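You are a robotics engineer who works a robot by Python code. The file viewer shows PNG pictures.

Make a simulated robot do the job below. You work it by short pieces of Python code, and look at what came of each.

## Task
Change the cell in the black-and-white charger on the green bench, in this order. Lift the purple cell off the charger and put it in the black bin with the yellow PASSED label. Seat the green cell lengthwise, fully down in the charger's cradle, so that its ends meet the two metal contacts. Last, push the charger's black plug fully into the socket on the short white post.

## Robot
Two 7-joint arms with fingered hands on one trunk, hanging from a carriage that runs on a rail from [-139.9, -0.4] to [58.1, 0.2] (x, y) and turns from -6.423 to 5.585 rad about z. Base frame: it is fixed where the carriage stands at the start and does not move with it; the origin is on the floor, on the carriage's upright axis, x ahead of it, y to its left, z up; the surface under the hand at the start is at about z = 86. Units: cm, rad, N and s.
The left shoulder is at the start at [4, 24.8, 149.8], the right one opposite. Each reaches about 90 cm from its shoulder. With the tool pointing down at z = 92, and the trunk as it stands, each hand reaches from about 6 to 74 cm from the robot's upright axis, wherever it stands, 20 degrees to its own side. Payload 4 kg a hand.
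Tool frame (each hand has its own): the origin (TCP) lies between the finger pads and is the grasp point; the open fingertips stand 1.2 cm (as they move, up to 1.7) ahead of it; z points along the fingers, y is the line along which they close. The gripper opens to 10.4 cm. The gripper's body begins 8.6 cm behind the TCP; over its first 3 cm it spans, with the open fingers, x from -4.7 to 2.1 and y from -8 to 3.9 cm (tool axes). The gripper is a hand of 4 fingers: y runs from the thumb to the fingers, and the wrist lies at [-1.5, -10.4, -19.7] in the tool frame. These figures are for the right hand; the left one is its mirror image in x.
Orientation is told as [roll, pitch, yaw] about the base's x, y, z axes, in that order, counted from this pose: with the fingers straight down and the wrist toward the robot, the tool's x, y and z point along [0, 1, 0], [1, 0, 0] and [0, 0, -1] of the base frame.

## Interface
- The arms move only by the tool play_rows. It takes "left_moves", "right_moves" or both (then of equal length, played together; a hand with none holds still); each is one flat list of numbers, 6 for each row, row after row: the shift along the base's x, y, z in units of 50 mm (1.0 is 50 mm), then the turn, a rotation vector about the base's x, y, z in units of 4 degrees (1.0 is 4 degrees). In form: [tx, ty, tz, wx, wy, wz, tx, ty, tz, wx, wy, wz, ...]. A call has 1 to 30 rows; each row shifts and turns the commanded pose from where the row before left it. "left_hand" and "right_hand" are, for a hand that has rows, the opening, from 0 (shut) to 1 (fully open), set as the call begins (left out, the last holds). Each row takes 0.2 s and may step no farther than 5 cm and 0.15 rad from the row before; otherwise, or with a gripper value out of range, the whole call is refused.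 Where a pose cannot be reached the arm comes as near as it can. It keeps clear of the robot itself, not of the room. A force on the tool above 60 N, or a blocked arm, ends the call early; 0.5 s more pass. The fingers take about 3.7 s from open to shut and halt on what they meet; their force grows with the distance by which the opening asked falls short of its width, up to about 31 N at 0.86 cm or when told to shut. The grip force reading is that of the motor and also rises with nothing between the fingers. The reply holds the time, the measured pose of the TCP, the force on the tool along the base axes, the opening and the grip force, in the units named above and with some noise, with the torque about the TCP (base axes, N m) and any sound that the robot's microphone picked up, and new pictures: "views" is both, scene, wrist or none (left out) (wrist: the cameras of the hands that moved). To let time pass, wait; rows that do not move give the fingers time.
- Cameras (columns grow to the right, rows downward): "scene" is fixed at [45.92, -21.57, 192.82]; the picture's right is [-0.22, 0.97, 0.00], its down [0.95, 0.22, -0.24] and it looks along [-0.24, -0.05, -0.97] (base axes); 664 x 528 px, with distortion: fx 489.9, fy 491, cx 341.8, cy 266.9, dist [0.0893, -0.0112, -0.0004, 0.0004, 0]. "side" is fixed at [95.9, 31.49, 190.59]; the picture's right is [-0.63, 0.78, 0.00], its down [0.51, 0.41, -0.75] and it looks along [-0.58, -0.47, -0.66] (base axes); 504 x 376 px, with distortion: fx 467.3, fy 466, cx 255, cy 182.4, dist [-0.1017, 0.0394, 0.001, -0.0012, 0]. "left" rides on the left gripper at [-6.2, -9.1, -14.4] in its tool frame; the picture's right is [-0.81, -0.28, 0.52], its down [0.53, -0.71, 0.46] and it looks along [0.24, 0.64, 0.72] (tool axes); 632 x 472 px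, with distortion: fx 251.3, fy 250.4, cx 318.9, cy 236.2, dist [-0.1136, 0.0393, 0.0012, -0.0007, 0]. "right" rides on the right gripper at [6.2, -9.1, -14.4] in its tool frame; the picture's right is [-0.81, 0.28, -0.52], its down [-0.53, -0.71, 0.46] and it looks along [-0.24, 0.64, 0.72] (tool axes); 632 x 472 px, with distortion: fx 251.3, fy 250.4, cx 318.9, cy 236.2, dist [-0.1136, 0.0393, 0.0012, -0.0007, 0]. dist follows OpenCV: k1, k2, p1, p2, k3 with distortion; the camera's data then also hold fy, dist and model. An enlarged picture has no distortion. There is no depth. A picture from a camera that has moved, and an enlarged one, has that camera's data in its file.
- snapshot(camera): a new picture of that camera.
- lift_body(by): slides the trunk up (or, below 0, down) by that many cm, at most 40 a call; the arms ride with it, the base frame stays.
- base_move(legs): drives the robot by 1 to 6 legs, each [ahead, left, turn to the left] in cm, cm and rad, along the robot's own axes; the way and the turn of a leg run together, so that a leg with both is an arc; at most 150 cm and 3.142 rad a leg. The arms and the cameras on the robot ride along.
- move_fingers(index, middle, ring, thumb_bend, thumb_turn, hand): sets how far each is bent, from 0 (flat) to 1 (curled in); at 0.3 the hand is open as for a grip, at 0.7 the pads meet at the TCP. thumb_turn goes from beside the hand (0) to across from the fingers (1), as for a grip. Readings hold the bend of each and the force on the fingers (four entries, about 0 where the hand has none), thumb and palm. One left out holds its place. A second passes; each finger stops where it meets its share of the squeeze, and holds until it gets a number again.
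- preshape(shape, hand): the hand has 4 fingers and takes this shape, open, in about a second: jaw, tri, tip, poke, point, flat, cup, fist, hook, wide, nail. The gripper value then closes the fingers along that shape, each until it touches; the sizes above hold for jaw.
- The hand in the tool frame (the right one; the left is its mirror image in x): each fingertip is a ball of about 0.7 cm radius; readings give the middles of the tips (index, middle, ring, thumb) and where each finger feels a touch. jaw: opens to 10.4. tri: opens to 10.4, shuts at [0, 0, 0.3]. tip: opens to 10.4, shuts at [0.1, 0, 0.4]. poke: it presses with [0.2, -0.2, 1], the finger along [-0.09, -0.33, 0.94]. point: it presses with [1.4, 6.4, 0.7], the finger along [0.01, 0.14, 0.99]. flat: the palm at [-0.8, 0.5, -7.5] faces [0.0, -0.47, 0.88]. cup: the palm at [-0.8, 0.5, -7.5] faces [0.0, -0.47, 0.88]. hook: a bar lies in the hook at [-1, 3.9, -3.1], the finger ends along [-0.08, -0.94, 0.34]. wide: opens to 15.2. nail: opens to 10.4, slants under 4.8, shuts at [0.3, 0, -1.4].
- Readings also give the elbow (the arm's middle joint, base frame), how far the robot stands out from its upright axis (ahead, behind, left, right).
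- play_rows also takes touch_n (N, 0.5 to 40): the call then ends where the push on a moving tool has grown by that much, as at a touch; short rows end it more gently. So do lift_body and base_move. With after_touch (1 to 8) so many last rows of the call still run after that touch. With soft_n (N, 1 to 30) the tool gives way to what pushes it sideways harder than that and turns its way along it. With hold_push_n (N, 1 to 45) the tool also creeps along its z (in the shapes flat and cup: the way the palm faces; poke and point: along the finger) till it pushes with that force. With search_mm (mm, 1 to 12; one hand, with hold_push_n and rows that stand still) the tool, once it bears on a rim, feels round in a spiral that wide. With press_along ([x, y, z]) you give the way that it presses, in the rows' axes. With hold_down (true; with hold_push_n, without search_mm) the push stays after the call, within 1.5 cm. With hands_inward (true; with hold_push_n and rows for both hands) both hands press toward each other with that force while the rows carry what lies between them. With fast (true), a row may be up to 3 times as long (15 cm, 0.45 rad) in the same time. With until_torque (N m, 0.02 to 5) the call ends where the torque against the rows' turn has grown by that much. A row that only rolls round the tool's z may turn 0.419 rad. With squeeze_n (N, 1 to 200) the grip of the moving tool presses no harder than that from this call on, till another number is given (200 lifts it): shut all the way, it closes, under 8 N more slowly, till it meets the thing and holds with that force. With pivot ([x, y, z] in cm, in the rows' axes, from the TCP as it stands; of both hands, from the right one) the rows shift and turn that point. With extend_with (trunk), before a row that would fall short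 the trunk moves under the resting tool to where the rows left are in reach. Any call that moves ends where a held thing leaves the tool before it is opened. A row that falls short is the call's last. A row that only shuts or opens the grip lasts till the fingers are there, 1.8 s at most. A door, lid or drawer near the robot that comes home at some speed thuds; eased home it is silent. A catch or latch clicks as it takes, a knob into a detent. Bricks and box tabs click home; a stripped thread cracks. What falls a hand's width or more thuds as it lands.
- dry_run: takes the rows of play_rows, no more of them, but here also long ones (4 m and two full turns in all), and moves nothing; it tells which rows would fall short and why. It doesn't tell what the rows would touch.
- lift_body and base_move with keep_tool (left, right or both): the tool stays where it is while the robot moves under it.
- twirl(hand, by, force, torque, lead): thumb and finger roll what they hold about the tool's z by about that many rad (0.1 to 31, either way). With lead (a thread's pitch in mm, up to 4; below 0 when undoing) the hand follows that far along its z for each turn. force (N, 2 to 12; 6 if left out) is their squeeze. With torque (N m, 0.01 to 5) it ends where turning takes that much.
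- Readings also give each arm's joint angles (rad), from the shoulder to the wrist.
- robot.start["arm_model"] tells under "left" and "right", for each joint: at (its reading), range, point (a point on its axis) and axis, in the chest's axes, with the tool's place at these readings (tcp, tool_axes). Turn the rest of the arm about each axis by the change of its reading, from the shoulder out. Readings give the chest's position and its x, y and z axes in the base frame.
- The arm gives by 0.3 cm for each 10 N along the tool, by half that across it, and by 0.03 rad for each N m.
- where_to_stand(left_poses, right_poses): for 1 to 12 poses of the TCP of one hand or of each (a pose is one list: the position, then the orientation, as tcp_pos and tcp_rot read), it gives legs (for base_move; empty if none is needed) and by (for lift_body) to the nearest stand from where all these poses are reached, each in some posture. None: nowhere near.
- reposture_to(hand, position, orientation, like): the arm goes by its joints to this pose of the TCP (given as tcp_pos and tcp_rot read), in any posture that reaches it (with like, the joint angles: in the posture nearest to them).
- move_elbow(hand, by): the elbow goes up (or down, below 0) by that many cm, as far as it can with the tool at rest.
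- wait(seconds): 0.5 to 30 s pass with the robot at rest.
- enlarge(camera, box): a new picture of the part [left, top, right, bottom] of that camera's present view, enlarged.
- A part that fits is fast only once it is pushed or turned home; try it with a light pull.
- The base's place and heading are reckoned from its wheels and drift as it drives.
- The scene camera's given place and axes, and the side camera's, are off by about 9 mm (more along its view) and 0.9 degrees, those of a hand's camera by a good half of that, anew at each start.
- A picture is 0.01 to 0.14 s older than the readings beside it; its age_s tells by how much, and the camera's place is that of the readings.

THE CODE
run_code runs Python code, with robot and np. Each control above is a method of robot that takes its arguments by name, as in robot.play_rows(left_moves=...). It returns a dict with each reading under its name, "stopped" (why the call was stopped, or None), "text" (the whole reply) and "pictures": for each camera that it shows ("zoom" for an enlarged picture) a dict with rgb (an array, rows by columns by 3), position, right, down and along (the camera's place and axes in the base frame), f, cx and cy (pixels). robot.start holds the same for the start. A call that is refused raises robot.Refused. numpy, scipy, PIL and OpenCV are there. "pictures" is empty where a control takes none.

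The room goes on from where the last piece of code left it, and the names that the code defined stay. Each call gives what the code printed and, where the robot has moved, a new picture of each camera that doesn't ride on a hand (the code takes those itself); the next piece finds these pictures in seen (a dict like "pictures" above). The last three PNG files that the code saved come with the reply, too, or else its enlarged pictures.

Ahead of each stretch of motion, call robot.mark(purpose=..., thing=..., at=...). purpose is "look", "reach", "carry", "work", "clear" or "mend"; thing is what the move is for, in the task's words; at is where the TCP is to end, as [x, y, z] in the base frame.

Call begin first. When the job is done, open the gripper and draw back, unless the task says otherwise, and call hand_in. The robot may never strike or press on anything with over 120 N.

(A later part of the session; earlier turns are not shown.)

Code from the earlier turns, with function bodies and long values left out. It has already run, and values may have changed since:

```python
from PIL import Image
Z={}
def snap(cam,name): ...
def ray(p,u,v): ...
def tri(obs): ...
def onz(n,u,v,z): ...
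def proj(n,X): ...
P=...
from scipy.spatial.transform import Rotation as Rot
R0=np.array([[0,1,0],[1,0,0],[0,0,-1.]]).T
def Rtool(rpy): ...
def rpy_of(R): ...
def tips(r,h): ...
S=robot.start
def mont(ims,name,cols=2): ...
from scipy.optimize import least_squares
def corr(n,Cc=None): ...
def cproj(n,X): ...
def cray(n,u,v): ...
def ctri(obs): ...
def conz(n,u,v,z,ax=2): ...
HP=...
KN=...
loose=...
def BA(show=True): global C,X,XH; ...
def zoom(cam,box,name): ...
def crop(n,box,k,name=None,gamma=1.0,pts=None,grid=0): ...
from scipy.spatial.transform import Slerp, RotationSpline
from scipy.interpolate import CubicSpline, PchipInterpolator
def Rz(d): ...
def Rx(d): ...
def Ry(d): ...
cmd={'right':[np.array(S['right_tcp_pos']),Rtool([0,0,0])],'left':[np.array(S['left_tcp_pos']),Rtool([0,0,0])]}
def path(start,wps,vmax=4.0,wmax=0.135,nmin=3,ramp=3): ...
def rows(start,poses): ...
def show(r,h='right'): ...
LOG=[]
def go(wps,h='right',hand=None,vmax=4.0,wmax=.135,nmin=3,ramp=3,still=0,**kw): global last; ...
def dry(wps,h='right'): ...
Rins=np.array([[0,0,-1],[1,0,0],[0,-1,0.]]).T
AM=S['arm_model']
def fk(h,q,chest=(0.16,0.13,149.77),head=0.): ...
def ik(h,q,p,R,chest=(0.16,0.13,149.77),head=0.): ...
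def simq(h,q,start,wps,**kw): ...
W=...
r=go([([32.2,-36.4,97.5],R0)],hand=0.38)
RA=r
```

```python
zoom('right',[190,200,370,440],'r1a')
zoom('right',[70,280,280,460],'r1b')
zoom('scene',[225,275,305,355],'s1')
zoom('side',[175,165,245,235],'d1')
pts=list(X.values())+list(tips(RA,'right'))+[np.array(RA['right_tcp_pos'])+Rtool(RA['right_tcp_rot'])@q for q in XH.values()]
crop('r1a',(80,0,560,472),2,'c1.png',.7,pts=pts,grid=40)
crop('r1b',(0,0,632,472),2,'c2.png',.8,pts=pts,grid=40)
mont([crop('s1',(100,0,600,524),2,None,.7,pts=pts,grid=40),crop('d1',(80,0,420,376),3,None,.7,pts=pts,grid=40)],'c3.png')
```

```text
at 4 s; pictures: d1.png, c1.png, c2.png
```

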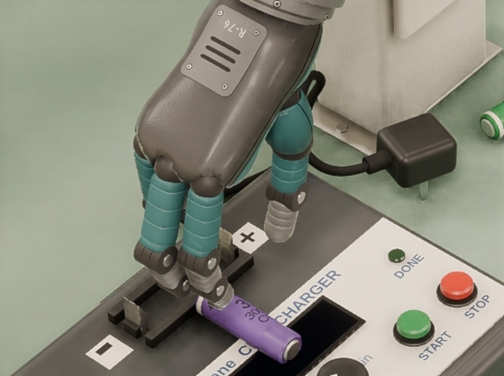

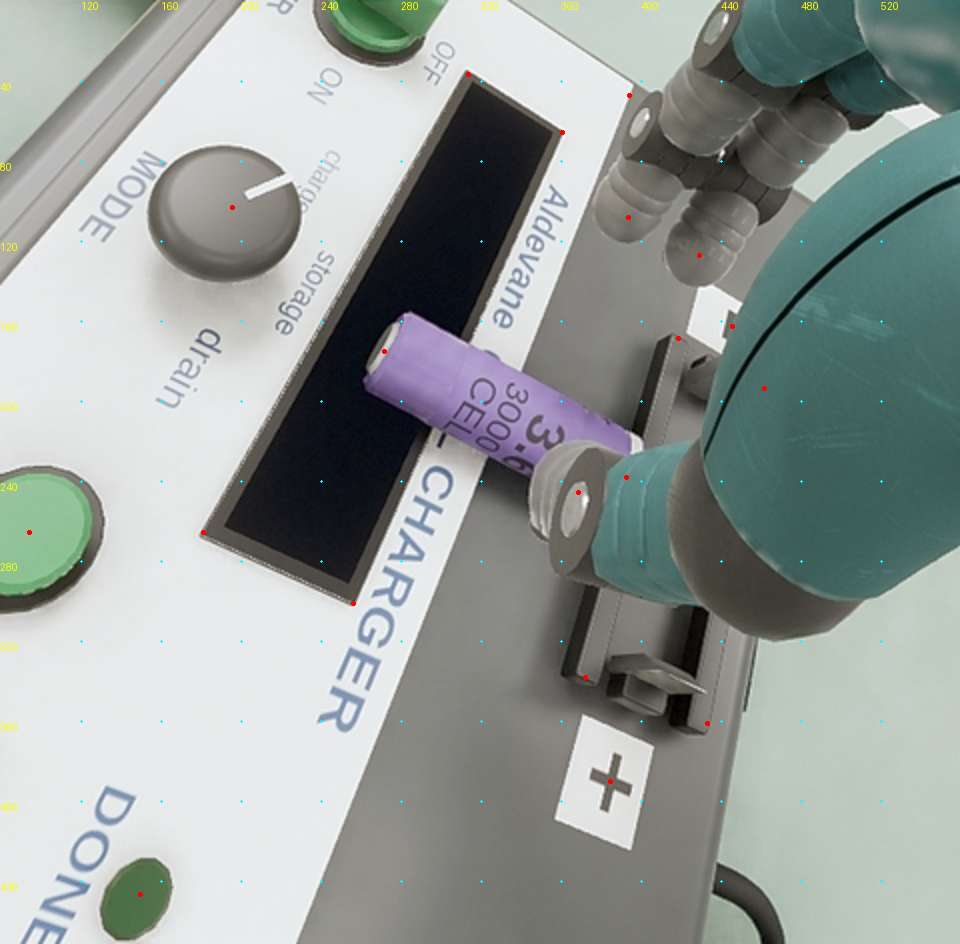

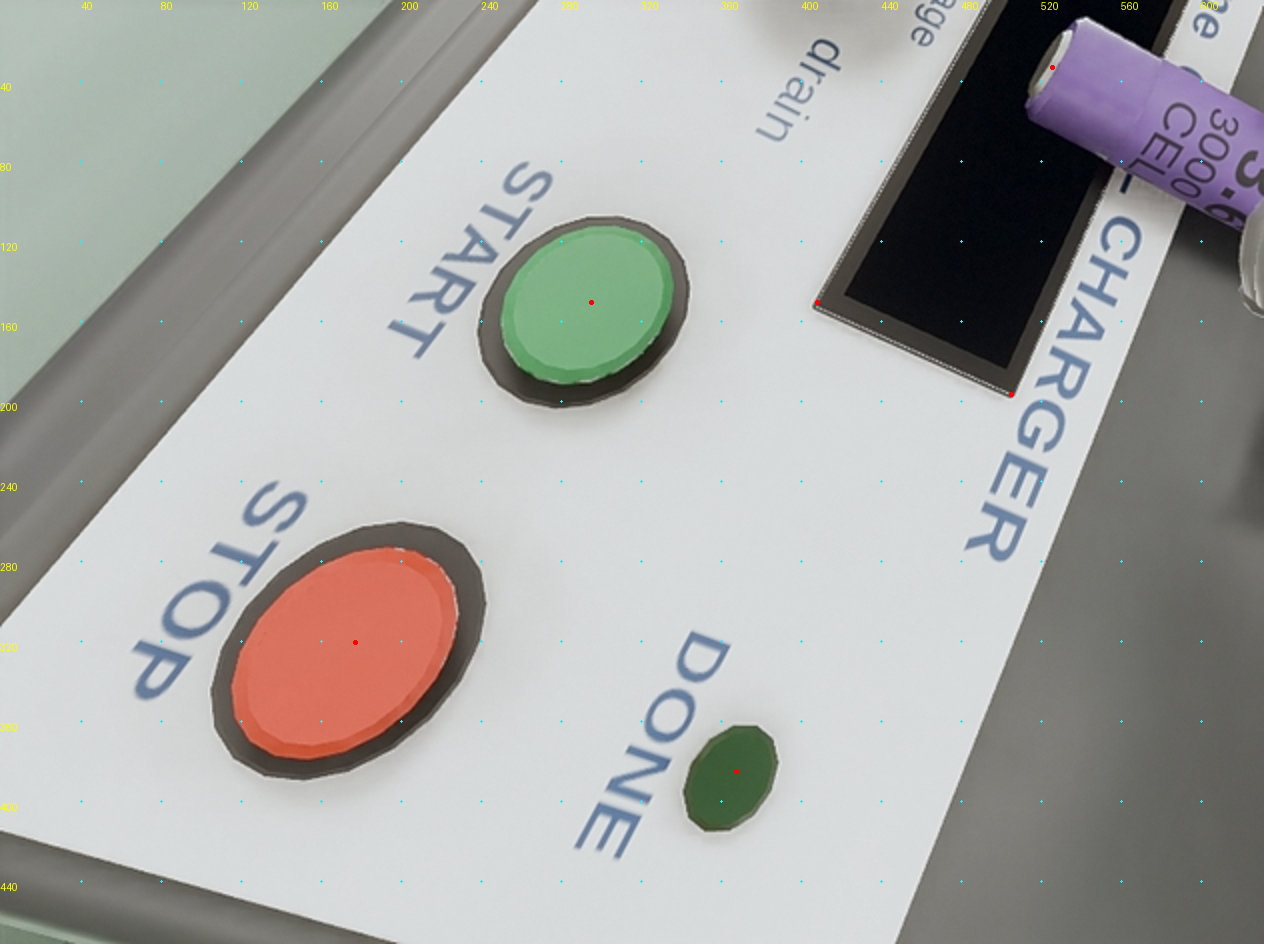

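View /workdir/runs/start0/c3.png

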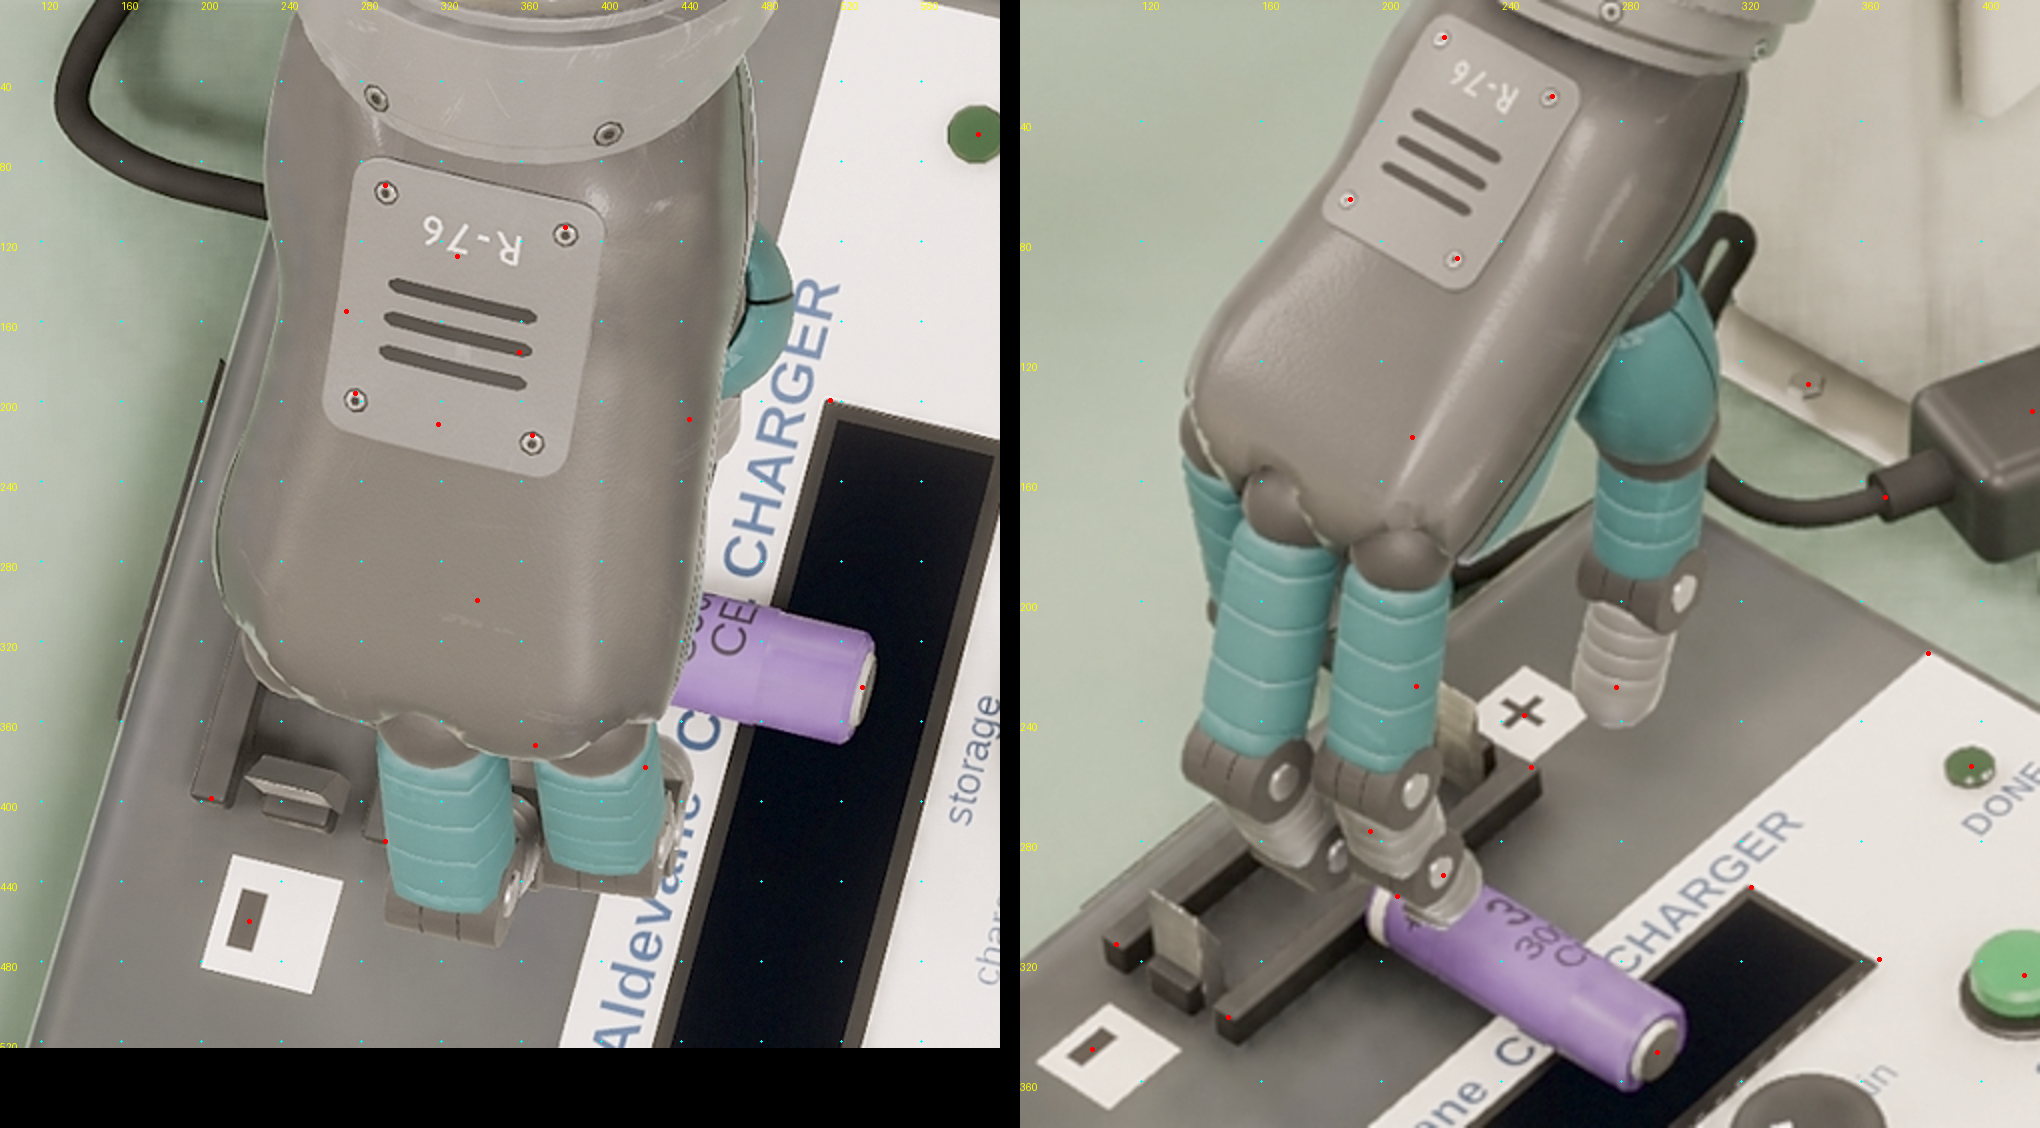

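```python
for k,o in {'plus':('r1a',384.7,390.7),'done':('r1b',365,388.5),'disp_a':('r1a',256,302),'disp_b':('r1a',179.5,267.5),'disp_c':('r1a',361,65),'disp_d':('r1a',313,35),'wh_c':('r1a',396.5,42),'pur-':('r1a',270,175),'start':('r1b',293.5,149.5),'stop':('r1b',174,323),'railB1':('r1a',372,337),'railA1':('r1a',432,363),'railB2':('r1a',418,169)}.items(): P[k].append(o)
for k,(a,b) in {'sc1':((292.5,96),(220,12.5)),'sc2':((382,117),(256,32)),'sc3':((277.3,200),(189,66)),'sc4':((365.5,221.3),(224.5,86))}.items():
    HP[k]+=[('s1',*a,'right',RA),('d1',*b,'right',RA)]
TA=tips(RA,'right');KN+=[('r1a',393,103,TA[0],.1),('r1a',429,125.5,TA[1],.1),('d1',279,227,TA[3],.1)]
loose|={'mode','start','stop'}
BA()
def tot(rd,q,h='right'): return Rtool(rd[h+'_tcp_rot']).T@(q-np.array(rd[h+'_tcp_pos']))
for k,o in {'iPIP':[('d1',211.5,263),('r1a',437.5,13.5),('s1',432.5,418.5)],'iDIP':[('d1',220,291),('r1a',399.5,60.5)],'mPIP':[('d1',167,259),('s1',355.5,443)],'tIP':[('d1',301,197.5),('r1a',366.5,255.5)],'iMCP':[('d1',208,186),('s1',398,362)],'mMCP':[('d1',170,171),('s1',320,356)]}.items():
    q,e=ctri(o);print(k,tot(RA,q),e)
for k,o in {'iPIP':[('d_rh',220,250),('s_rh',367,389),('r_f',328,49)],'iDIP':[('d_rh',210,303),('s_rh',375,430),('r_f',301,68)],'mPIP':[('d_rh',156,245),('s_rh',278,438)],'mDIP':[('d_rh',164,299),('s_rh',304,457)],'tIP':[('d_rh',373,185),('s_rh',463,94),('r_f',224,358)]}.items():
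    q,e=ctri(o);print('open',k,tot(S,q),e)
```

```text
cost 23.708479014067805 322
[[ 0.24 -0.78 -0.07  1.55  0.42 -0.44]
 [ 0.2   0.29  0.37 -0.26  0.05  0.5 ]
 [ 0.1  -0.28  1.66 -0.55 -0.32  0.31]
 [-0.05 -0.09 -0.76  0.33  0.3  -0.55]]
[[0.11 0.13 0.13 0.07 0.08 0.06]
 [0.18 0.21 0.18 0.09 0.09 0.06]
 [0.05 0.07 0.1  0.13 0.09 0.11]
 [0.16 0.17 0.27 0.31 0.27 0.3 ]]
plus [ 26.8  -41.68  91.1 ] [0.07 0.08 0.13] [0.02, 0.01, 0.0, 0.01]
minus [ 37.83 -41.96  91.13] [0.07 0.08 0.13] [0.02, 0.01, 0.03]
stop [ 23.   -29.61  92.  ] [0.13 0.12 0.35] [0.03, 0.01, 0.01, 0.02]
start [ 26.67 -29.6   91.88] [0.12 0.12 0.31] [0.02, 0.03, 0.06, 0.01]
done [ 22.97 -33.97  91.51] [0.08 0.08 0.18] [0.04, 0.02, 0.05, 0.02]
mode [ 32.73 -29.33  93.18] [0.14 0.14 0.32] [0.05, 0.01, 0.04]
disp_a [ 27.73 -35.19  91.42] [0.06 0.07 0.13] [0.02, 0.1, 0.05, 0.03]
disp_b [ 27.73 -32.08  91.54] [0.06 0.06 0.13] [0.02, 0.01, 0.02, 0.03]
disp_c [ 40.25 -35.19  91.37] [0.07 0.07 0.12] [0.04, 0.01, 0.06, 0.02]
disp_d [ 40.26 -32.15  91.32] [0.07 0.06 0.12] [0.07, 0.09, 0.06, 0.05]
wh_a [ 21.01 -36.7   91.27] [0.09 0.09 0.2 ] [0.03, 0.09, 0.06]
wh_c [ 43.46 -36.72  91.  ] [0.08 0.07 0.13] [0.04, 0.09, 0.15, 0.15]
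bin1 [ 42.44 -24.72  93.39] [0.12 0.12 0.29] [0.09, 0.1, 0.05, 0.17]
bin2 [ 42.42 -13.25  93.69] [0.12 0.11 0.27] [0.13, 0.05, 0.05, 0.09]
bin3 [ 60.9  -13.23  93.47] [0.14 0.12 0.24] [0.08, 0.02, 0.01, 0.08]
bin4 [ 60.97 -24.74  93.52] [0.14 0.12 0.25] [0.15, 0.07, 0.03, 0.1]
railA1 [ 28.26 -42.95  92.12] [0.12 0.19 0.46] [0.04, 0.04, 0.01]
railB1 [ 28.21 -40.14  91.8 ] [0.11 0.15 0.3 ] [0.01, 0.05, 0.05, 0.04]
railA2 [ 36.17 -42.92  91.85] [0.13 0.17 0.34] [0.02, 0.01, 0.02]
railB2 [ 36.17 -40.12  91.76] [0.12 0.14 0.26] [0.04, 0.01, 0.03, 0.02]
pur+ [ 32.22 -39.71  91.93] [0.14 0.16 0.35] [0.07, 0.02, 0.06]
pur- [ 32.14 -33.45  91.92] [0.11 0.12 0.27] [0.03, 0.02, 0.02, 0.03]
gr+ [  7.94 -39.51  87.19] [0.33 0.26 0.53] [0.03, 0.03]
gr- [  1.63 -38.6   86.9 ] [0.36 0.26 0.55] [0.05, 0.05]
hole1 [  8.23 -42.94  98.69] [0.14 0.12 0.22] [0.01, 0.01]
hole2 [  6.3  -42.95  98.64] [0.14 0.13 0.23] [0.01, 0.01]
plugtop [ 14.03 -39.98  90.57] [0.3  0.26 0.51] [0.0, 0.0]
plugcord [ 17.14 -41.14  89.87] [0.29 0.26 0.51] [0.06, 0.06]
bolt [ 13.03 -46.94  86.64] [0.13 0.14 0.21] [0.01, 0.01]
posttop1 [  2.61 -49.57 103.9 ] [0.37 0.31 0.51] [0.03, 0.03]
posttop2 [ 11.93 -49.76 103.45] [0.32 0.31 0.5 ] [0.0, 0.0]
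base_c [  0.85 -43.97  86.4 ] [0.16 0.14 0.23] [0.0, 0.0]
matcorner [ 56.15 -11.56  86.09] [0.08 0.07 0.18] [0.03, 0.05, 0.03]
benchcorner [ 58.97 -10.07  85.8 ] [0.15 0.14 0.36] [0.13, 0.14, 0.01]
{'sc1': array([ -2.48,  -2.44, -13.37]), 'sc2': array([ -0.05,  -2.44, -13.36]), 'sc3': array([ -2.48,   0.03, -11.52]), 'sc4': array([ -0.06,   0.03, -11.53])}
iPIP [ 1.88  3.9  -3.52] [0.04, 0.01, 0.04]
iDIP [ 1.7   3.45 -1.01] [0.02, 0.02]
mPIP [-0.09  5.06 -3.46] [0.04, 0.04]
tIP [ 0.86 -3.71 -1.69] [0.01, 0.01]
iMCP [ 1.18  3.   -7.71] [0.02, 0.02]
mMCP [-0.96  3.38 -7.77] [0.04, 0.04]
open iPIP [ 1.52  4.32 -3.46] [0.02, 0.07, 0.06]
open iDIP [ 1.36  5.25 -1.13] [0.02, 0.06, 0.08]
open mPIP [-0.23  6.34 -4.07] [0.01, 0.01]
open mDIP [-0.29  6.49 -1.31] [0.06, 0.06]
open tIP [ 1.   -5.34 -1.88] [0.04, 0.04, 0.07]
at 4 s; pictures: none, as the robot has not moved
```

```python
r=go([([32.2,-36.5,92.4],R0)],vmax=1.5,touch_n=4);show(r)
def grip(w,n=1,h='right',**kw):
    global last
    last=robot.play_rows(**{h+'_moves':[0.]*6*n,h+'_hand':w},**kw);LOG.append(last);return last
if not r['stopped']:
    r=grip(0,squeeze_n=12);show(r);RB=r
    zoom('right',[220,180,400,380],'r2a');zoom('side',[175,180,245,245],'d2')
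```

```text
stopped None t 6.2
  tcp_pos [32.19, -36.46, 92.22]
  tcp_rot [0.001, -0.001, -0.001]
  contact_force [0.0, 0.0, 0.2]
  torque [-0.02, 0.01, 0.01]
  grip_width 3.91
  grip_force 0.1
  bend [0.55, 0.55, 0.95, 0.55, 1.0]
  finger forces [0.0, 0.1, 0.0, 0.1, 0.0, 0.1]
  fingertips [[0.77, 2.55, 0.37], [-0.89, 2.62, 0.28], [-2.48, -0.82, -5.57], [0.03, -2.67, 0.33]]
  joint angles [-0.614, 0.241, 0.211, 1.923, 0.426, -0.714, -0.166]
  elbow [-11.7, -33.23, 122.43]
  right joints allow a turn about the tool's z of [0.349, -3.665]
  chest position [0.16, 0.13, 149.82]
stopped None t 8.1
  tcp_pos [32.18, -36.46, 92.2]
  tcp_rot [0.001, -0.001, -0.001]
  contact_force [-0.3, -0.2, -0.5]
  torque [-0.01, 0.01, 0.02]
  grip_width 1.39
  grip_force 11.7
  bend [0.66, 0.66, 0.98, 0.64, 1.0]
  finger forces [5.5, 5.3, 0.0, 0.0, 10.8, 0.1]
  fingertips [[0.9, 1.17, 0.39], [-0.75, 1.28, 0.35], [-2.51, -0.74, -5.98], [0.06, -1.47, 0.32]]
  joint angles [-0.614, 0.241, 0.211, 1.923, 0.426, -0.712, -0.166]
  elbow [-11.7, -33.23, 122.43]
  right_mean force [-0.01, -0.17, 0.23]
  right_touch [[0.84, 0.83, 0.33], [-0.83, 0.7, 0.28], None, [0.06, -0.93, 0.36]]
  right joints allow a turn about the tool's z of [0.349, -3.665]
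  chest position [0.16, 0.13, 149.82]
at 8 s; pictures: scene, side, r2a.png, d2.png
```

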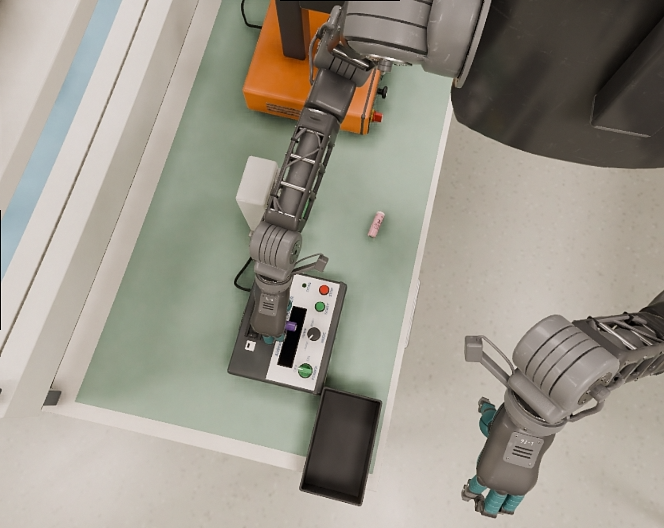

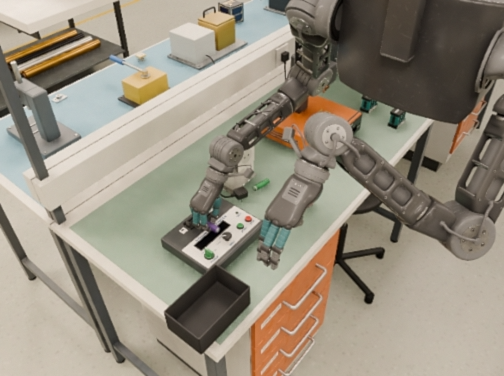

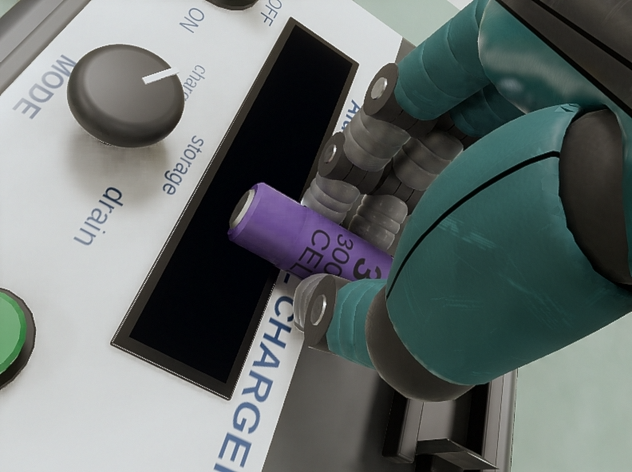

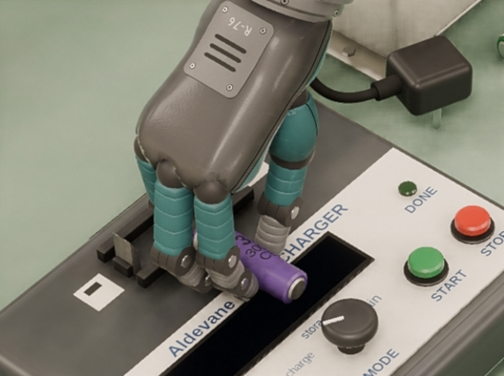

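```python
robot.mark(purpose='carry',thing='purple cell to the black PASSED bin',at=[50.5,-18.3,87.7])
r=go([([32.4,-36.4,96.0],R0),([40,-29,99.5],R0),([50.2,-18.6,97.5],R0),([50.5,-18.3,89.3],R0)],vmax=3.5);show(r)
if not r['stopped']:
    r=go([([50.5,-18.3,87.3],R0)],vmax=0.35,touch_n=2);show(r)
snap('right','r3');zoom('side',[150,235,270,365],'d3')
```

```text
stopped stopped in row 7 (right hand): the held thing left the tool; the commanded pose is now the measured one t 10.0
  tcp_pos [42.37, -26.46, 99.29]
  tcp_rot [-0.001, 0.001, -0.001]
  contact_force [0.1, 0.1, -0.5]
  torque [0.02, -0.01, 0.0]
  grip_width 0.0
  grip_force 5.4
  bend [0.68, 0.7, 0.95, 0.7, 1.0]
  finger forces [0.0, 0.1, 0.0, 0.0, 0.1, 0.1]
  fingertips [[0.94, 0.55, 0.53], [-0.78, 0.53, 0.42], [-2.51, -0.68, -5.58], [-0.03, -0.69, 0.36]]
  joint angles [-0.318, 0.22, -0.042, 2.002, 0.105, -1.028, 0.15]
  elbow [-3.13, -31.89, 118.67]
  right joints allow a turn about the tool's z of [0.698, -3.84]
  chest position [0.14, 0.11, 149.77]
  stopped in row 7 (right hand) the held thing left the tool; the commanded pose is now the measured one
at 10 s; pictures: scene, side, r3.png, d3.png
```

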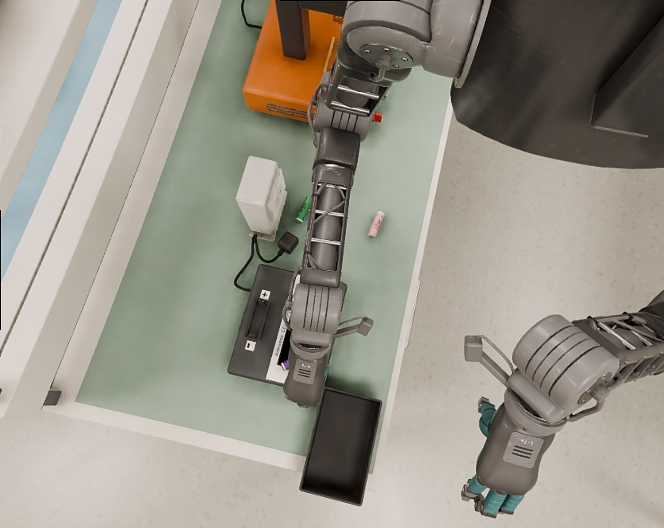

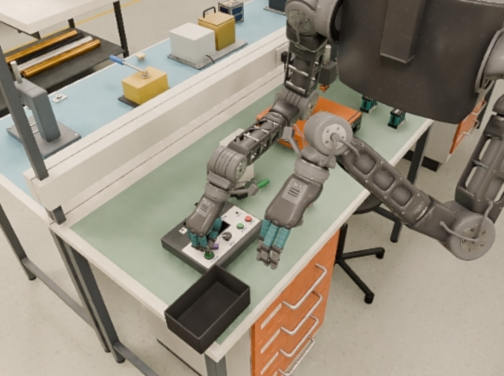

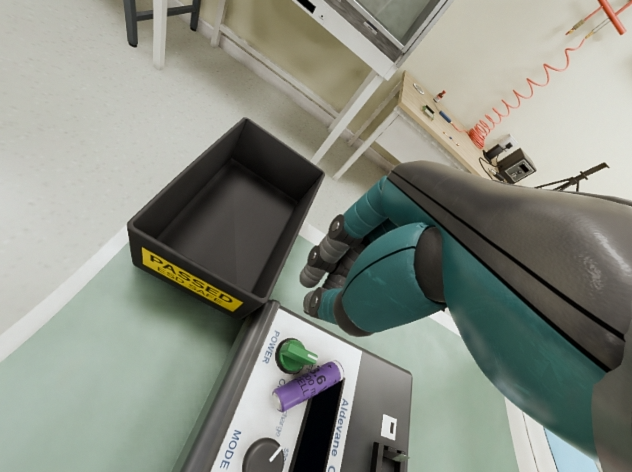

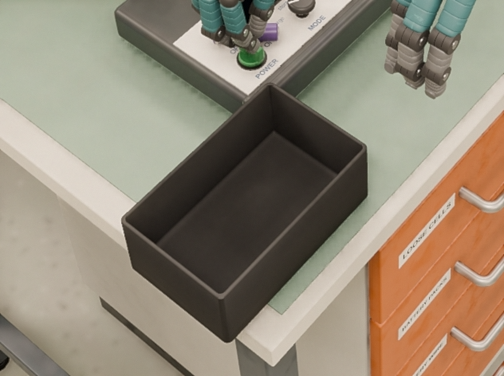

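```python
print(r['text'])
zoom('right',[240,310,370,440],'r3a');zoom('scene',[262,335,322,395],'s3');zoom('side',[190,228,240,268],'d3a');zoom('right',[225,380,425,472],'r3b')
mont([Image.fromarray(Z[n]['rgb']) for n in('r3a','s3','d3a','r3b')],'c1.png')
crop('r2a',(180,100,460,400),4,'c2.png',.7,pts=list(tips(RB,'right'))+[X['pur-']],grid=20)
crop('d2',(130,170,330,330),5,'c3.png',.7,pts=list(tips(RB,'right'))+[X['pur-']],grid=20)
import os,time
for f in('c1.png','c2.png','c3.png'): time.sleep(.02);os.utime(f)
```

```text
clock: 10.0
left_tcp_pos: [46.01, -1.9, 122.53]
left_tcp_rot: [0.0, 0.0, 0.0]
left_contact_force: [0.9, 0.5, -0.1]
left_torque: [0.03, 0.0, 0.0]
left_grip_width: 10.33
left_grip_force: 0.0
left_shape: jaw
left_bend: [0.3, 0.3, 0.3, 0.3, 0.97]
left_finger forces: [0.0, 0.1, 0.0, 0.0, 0.1, 0.0]
left_fingertips: [[-0.61, 5.74, 0.29], [1.07, 5.95, 0.44], [2.85, 6.02, -0.05], [-0.08, -5.96, 0.21]]
left_joint angles: [0.497, 0.073, -0.836, 2.03, -0.065, -1.874, 0.817]
left_elbow: [21.61, 24.97, 122.05]
right_tcp_pos: [42.37, -26.46, 99.29]
right_tcp_rot: [-0.001, 0.001, -0.001]
right_contact_force: [0.1, 0.1, -0.5]
right_torque: [0.02, -0.01, 0.0]
right_grip_width: 0.0
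right_grip_force: 5.4
right_shape: tri
right_bend: [0.68, 0.7, 0.95, 0.7, 1.0]
right_finger forces: [0.0, 0.1, 0.0, 0.0, 0.1, 0.1]
right_fingertips: [[0.94, 0.55, 0.53], [-0.78, 0.53, 0.42], [-2.51, -0.68, -5.58], [-0.03, -0.69, 0.36]]
right_joint angles: [-0.318, 0.22, -0.042, 2.002, 0.105, -1.028, 0.15]
right_elbow: [-3.13, -31.89, 118.67]
right joints allow a turn about the tool's z of: [0.698, -3.84]
trunk travel left (down, up): [-62.0, 14.3]
robot x, y, heading: [0.2, 0.4, -0.002]
stands out: [53.5, 9.4, 32.7, 37.8]
chest position: [0.14, 0.11, 149.77]
chest axes: [[1.0, -0.0001, -0.0002], [0.0001, 1.0, -0.0003], [0.0002, 0.0003, 1.0]]
stopped in row 7 (right hand): the held thing left the tool; the commanded pose is now the measured one
at 10 s; pictures: c1.png, c2.png, c3.png
```

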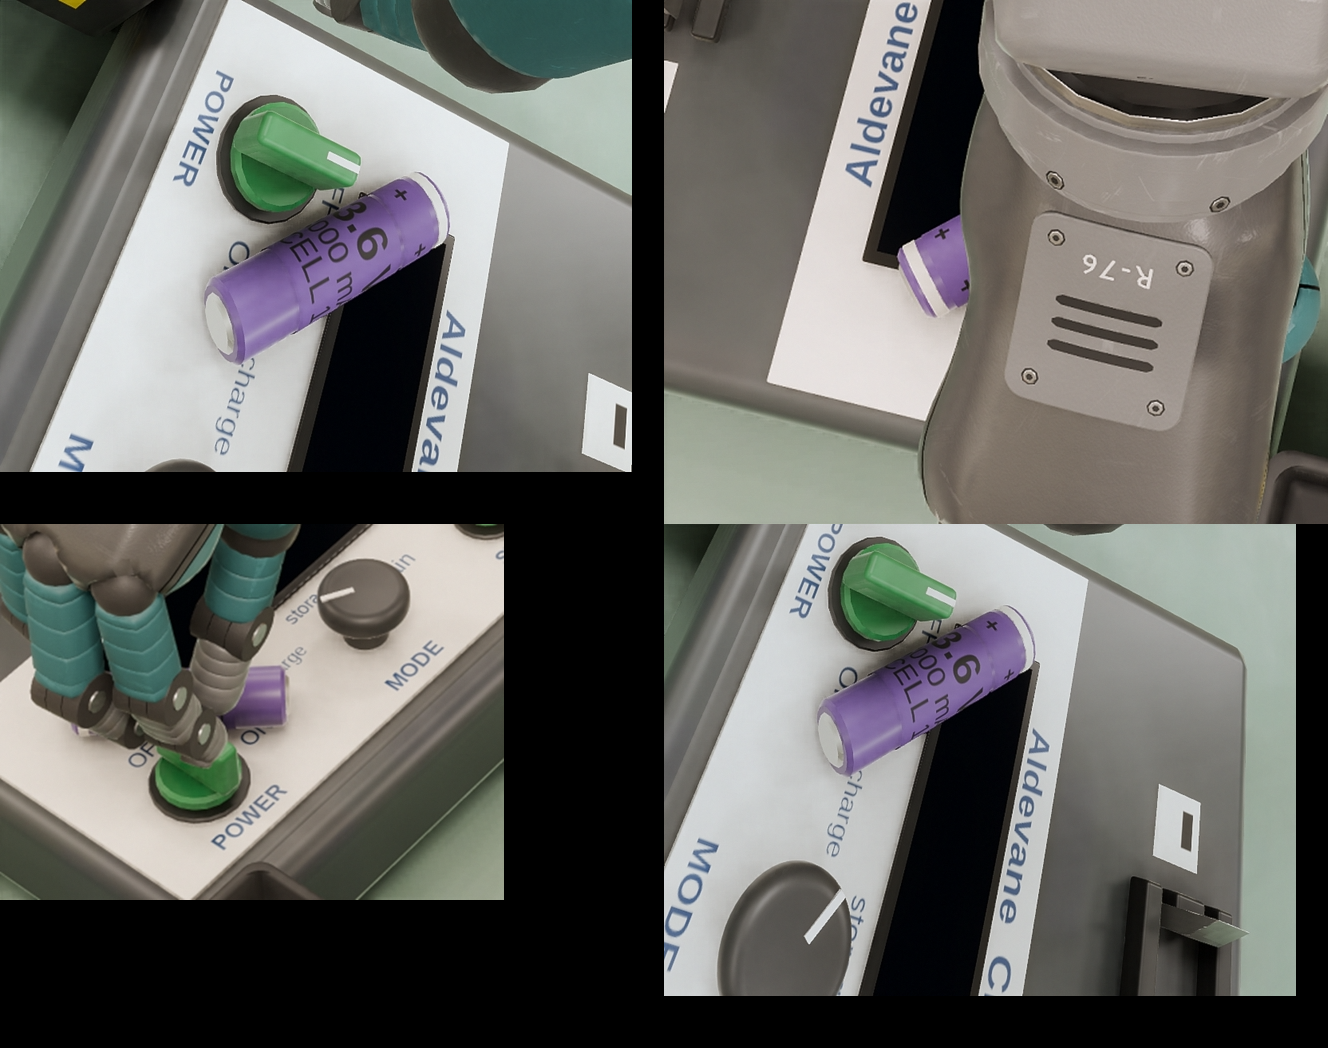

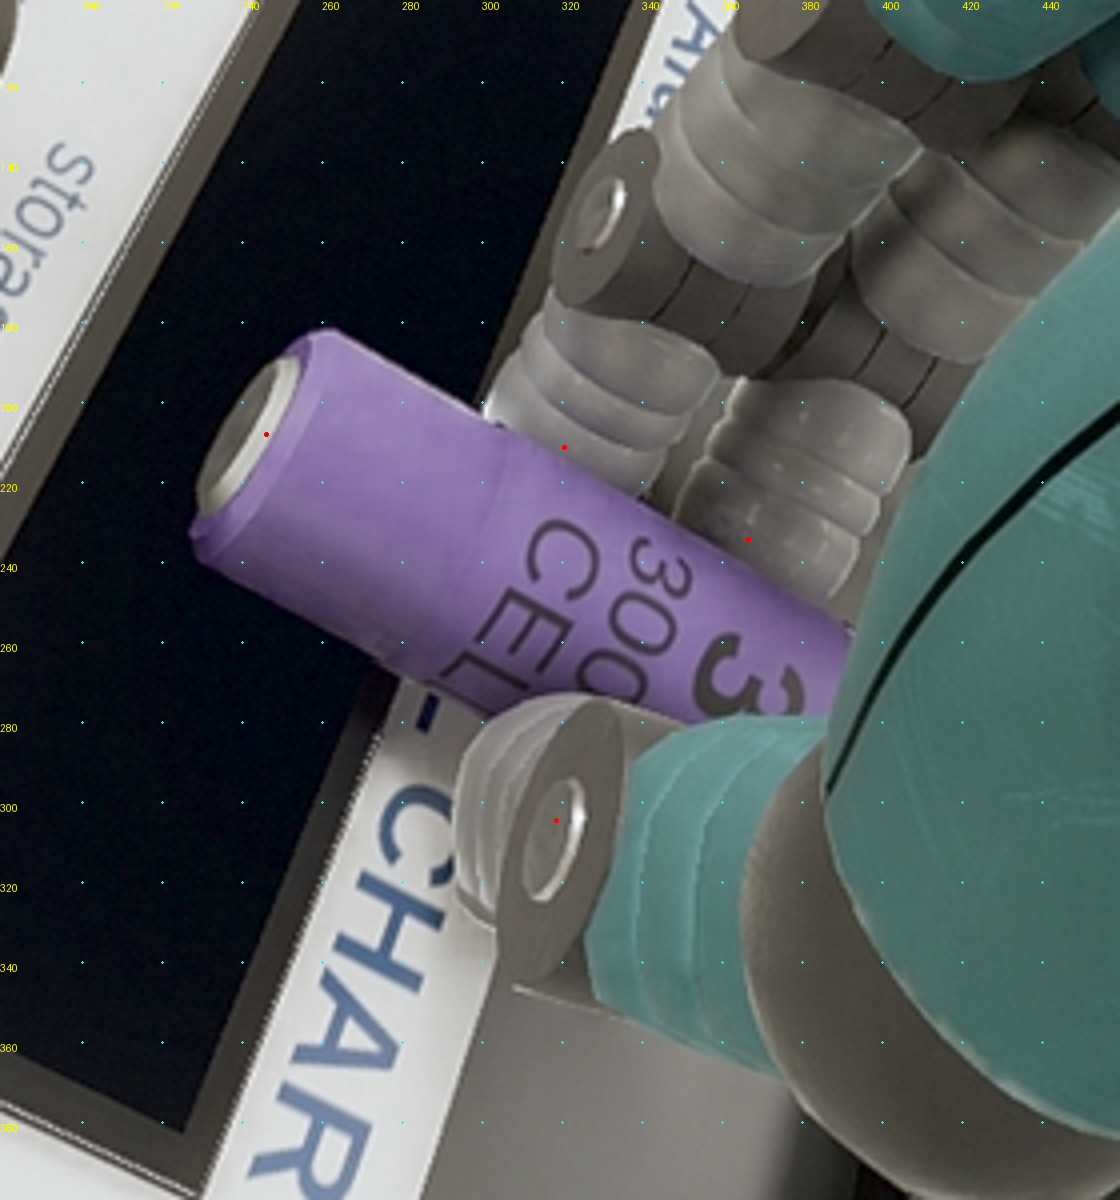

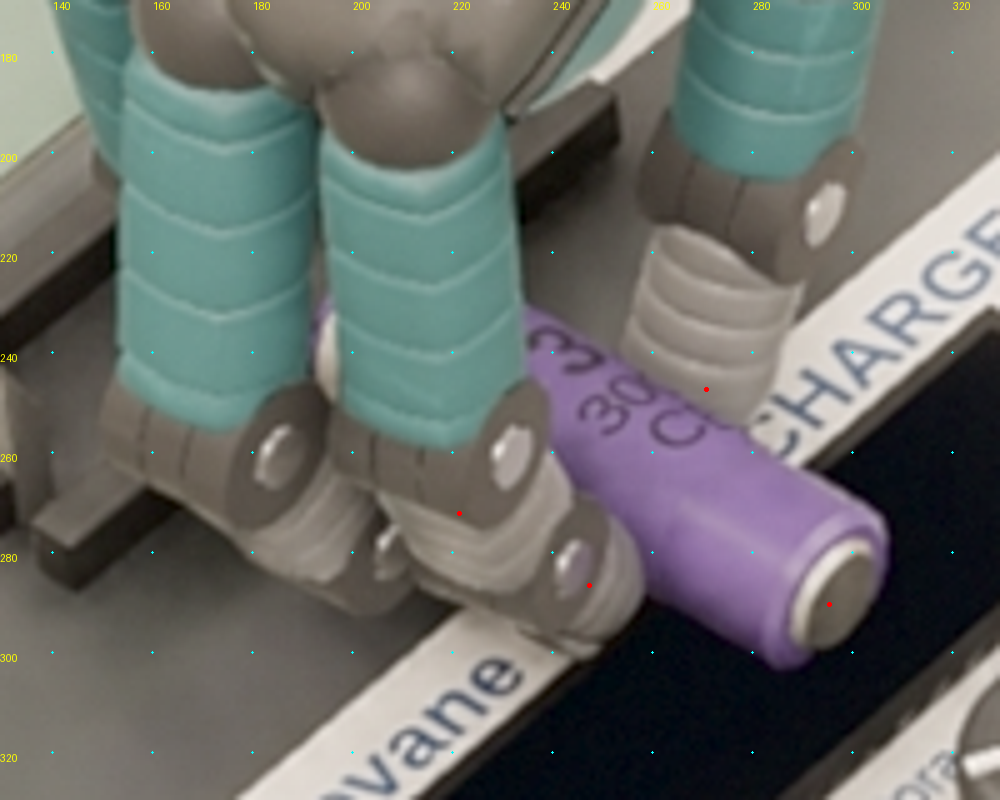

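```python
RC=r
for k,o in {'wh_c':('r3a',509,143),'disp_c':('r3a',454,237),'minus':('r3a',620.5,427)}.items(): print(k,cproj(o[0],X[k]),o);P[k].append(o)
P['wh_c'].append(('s3',103,381.5))
for k,a in {'sc1':(392,237),'sc2':(520.5,268.5),'sc3':(365.5,376),'sc4':(491.5,407.5)}.items(): HP[k].append(('s3',*a,'right',RC))
for k,o in {'disp_a':('r2a',229,399),'disp_b':('r2a',111,344),'disp_c':('r2a',358,63),'disp_d':('r2a',292,17)}.items(): print(k,cproj(o[0],X[k]),o);P[k].append(o)
BA(False)
for k in('plus','minus','wh_c','wh_a','disp_a','disp_b','disp_c','disp_d','pur-'): print(k,X[k])
def fitcyl(sil,a0,b0,r0=0.9,fixr=False,z=None):
    rs=[cray(*s) for s in sil];a0=np.array(a0,float);b0=np.array(b0,float);u0=(b0-a0)/np.linalg.norm(b0-a0)
    def f(x):
        a,b,rr=x[:3],x[3:6],x[6];u=(b-a)/np.linalg.norm(b-a);e=[]
        for o,d in rs:
            n=np.cross(u,d);e.append(abs((a-o)@n)/np.linalg.norm(n)-rr)
        e+=[(a-a0)@u0,(b-b0)@u0,(rr-r0)*(10 if fixr else .01)]+list((x[:6]-np.r_[a0,b0])*.01)
        if z is not None: e+=[a[2]-z,b[2]-z]
        return e
    s=least_squares(f,np.r_[a0,b0,r0]);return s.x[:3],s.x[3:6],s.x[6],np.array(s.fun[:len(rs)])
a=conz('r3a',218,321,92.0);b=conz('s3',248,283,92.0);print(a,b,np.linalg.norm(a-b))
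print(fitcyl([('r3a',222,271),('r3a',410,173),('r3a',246,360),('r3a',440,246),('s3',258,235),('s3',295,216),('s3',272,317),('s3',302,303),('d3a',250,142),('d3a',280,142),('d3a',230,202),('d3a',280,202)],a,b))
print('knob base',conz('r3a',271,159,91.3),conz('s_ch',384,406,91.3),conz('d3a',200,259,91.3))
print('knob tip',ctri([('r3a',359,169),('s_ch',360,399)]),ctri([('r3a',328,157),('s_ch',376,401)]))
print('bezel',conz('r3a',271,223,91.1),conz('r3a',216,165,91.1))
print('mode',ctri([('r3b',143,415),('d3a',353,68),('s_cr',611,365),('r2a',143,81)]))
print('first grip',fitcyl([('r2a',266,183),('r2a',385,254),('r2a',232,241),('r2a',295,274),('d2',236,233),('d2',300,269),('d2',262,290),('d2',281,301)],X['pur-'],X['pur+']))
```

```text
wh_c [511.54 143.76] ('r3a', 509, 143)
disp_c [458.61 238.08] ('r3a', 454, 237)
minus [626.48 426.27] ('r3a', 620.5, 427)
disp_a [230.93 400.54] ('r2a', 229, 399)
disp_b [113.28 343.25] ('r2a', 111, 344)
disp_c [360.05  62.73] ('r2a', 358, 63)
disp_d [292.82  17.47] ('r2a', 292, 17)
cost 37.36458113679449 346
[[ 0.24 -0.63 -0.2   1.66  0.42 -0.54]
 [ 0.21  0.51  0.25 -0.15  0.04  0.39]
 [ 0.13 -0.23  1.59 -0.45 -0.36  0.22]
 [-0.04 -0.13 -0.77  0.21  0.27 -0.5 ]]
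[[0.1  0.12 0.12 0.07 0.08 0.05]
 [0.15 0.19 0.18 0.08 0.08 0.06]
 [0.05 0.07 0.09 0.11 0.06 0.09]
 [0.16 0.17 0.27 0.3  0.27 0.3 ]]
plus [ 26.77 -41.73  91.07]
minus [ 37.79 -41.99  91.  ]
wh_c [ 43.43 -36.71  90.99]
wh_a [ 20.94 -36.75  91.22]
disp_a [ 27.69 -35.21  91.38]
disp_b [ 27.67 -32.11  91.47]
disp_c [ 40.24 -35.17  91.31]
disp_d [ 40.25 -32.14  91.31]
pur- [ 32.1  -33.47  91.87]
[ 36.33 -28.98  92.  ] [ 40.52 -33.93  92.  ] 6.485363249063285
(array([ 36.29, -29.02,  91.93]), array([ 40.59, -33.87,  92.17]), np.float64(0.8965640883483109), array([ 0.  ,  0.07, -0.  , -0.01,  0.04,  0.02, -0.03,  0.01, -0.01, -0.03, -0.04, -0.01]))
knob base [ 39.97 -29.23  91.3 ] [ 40.15 -29.36  91.3 ] [ 40.07 -29.3   91.3 ]
knob tip (array([ 40.16, -30.65,  93.35]), [0.04, 0.04]) (array([ 40.07, -29.73,  93.41]), [0.03, 0.03])
bezel [ 38.69 -29.86  91.1 ] [ 39.34 -27.95  91.1 ]
mode (array([ 32.95, -29.48,  93.26]), [0.07, 0.03, 0.06, 0.05])
first grip (array([ 32.04, -33.47,  91.96]), array([ 32.15, -39.74,  91.81]), np.float64(0.900147035515358), array([-0.01, -0.01,  0.01, -0.03,  0.  ,  0.02,  0.01,  0.01]))
at 10 s; pictures: none, as the robot has not moved
```

```python
robot.mark(purpose='mend',thing='purple cell',at=[38.4,-31.45,92.3])
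r=robot.preshape(shape='tip',hand='right');show(r)
Rp=Rz(-48.8)@R0
r=go([([38.43,-31.45,96.0],Rp)],hand=0.77,vmax=2);show(r);RD=r
zoom('right',[200,200,420,420],'r4');zoom('side',[180,205,250,270],'d4');zoom('scene',[255,320,345,405],'s4')
ca,cb=np.array([36.3,-29.0,91.95]),np.array([40.57,-33.9,92.1])
T=tips(r,'right');pts=[ca,cb,T[0],T[3]]
mont([crop(n,(0,0)+Z[n]['rgb'].shape[1::-1],1,None,.8,pts=pts) for n in('r4','d4','s4')],'c1.png')
```

```text
stopped None t 10.9
  tcp_pos [42.58, -26.47, 99.36]
  tcp_rot [0.001, -0.001, -0.001]
  contact_force [-0.3, 0.6, 0.7]
  torque [0.0, -0.03, 0.02]
  grip_width 9.5
  grip_force 0.0
  bend [0.34, 0.92, 0.95, 0.34, 0.98]
  finger forces [0.1, 0.1, 0.1, 0.0, 0.0, 0.0]
  fingertips [[0.16, 5.18, 0.46], [-0.96, -0.5, -4.52], [-2.51, -0.68, -5.58], [-0.07, -5.6, 0.2]]
  joint angles [-0.319, 0.22, -0.04, 2.002, 0.105, -1.026, 0.15]
  elbow [-3.13, -31.89, 118.67]
  chest position [0.16, 0.13, 149.77]
stopped None t 13.5
  tcp_pos [38.59, -31.42, 96.01]
  tcp_rot [0.003, -0.001, -0.852]
  contact_force [0.5, -0.3, -0.6]
  torque [0.02, 0.02, 0.0]
  grip_width 8.38
  grip_force 0.2
  bend [0.38, 0.93, 0.95, 0.4, 0.99]
  finger forces [0.0, 0.0, 0.0, 0.1, 0.0, 0.0]
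  fingertips [[0.01, 4.73, 0.48], [-0.9, -0.41, -4.81], [-2.51, -0.68, -5.58], [0.06, -4.49, 0.43]]
  joint angles [-0.342, 0.243, -0.159, 1.948, -0.417, -1.279, 1.178]
  elbow [-3.69, -31.92, 118.45]
  right joints allow a turn about the tool's z of [1.222, -1.571]
  chest position [0.16, 0.13, 149.76]
at 13 s; pictures: scene, side, d4.png, s4.png, c1.png
```

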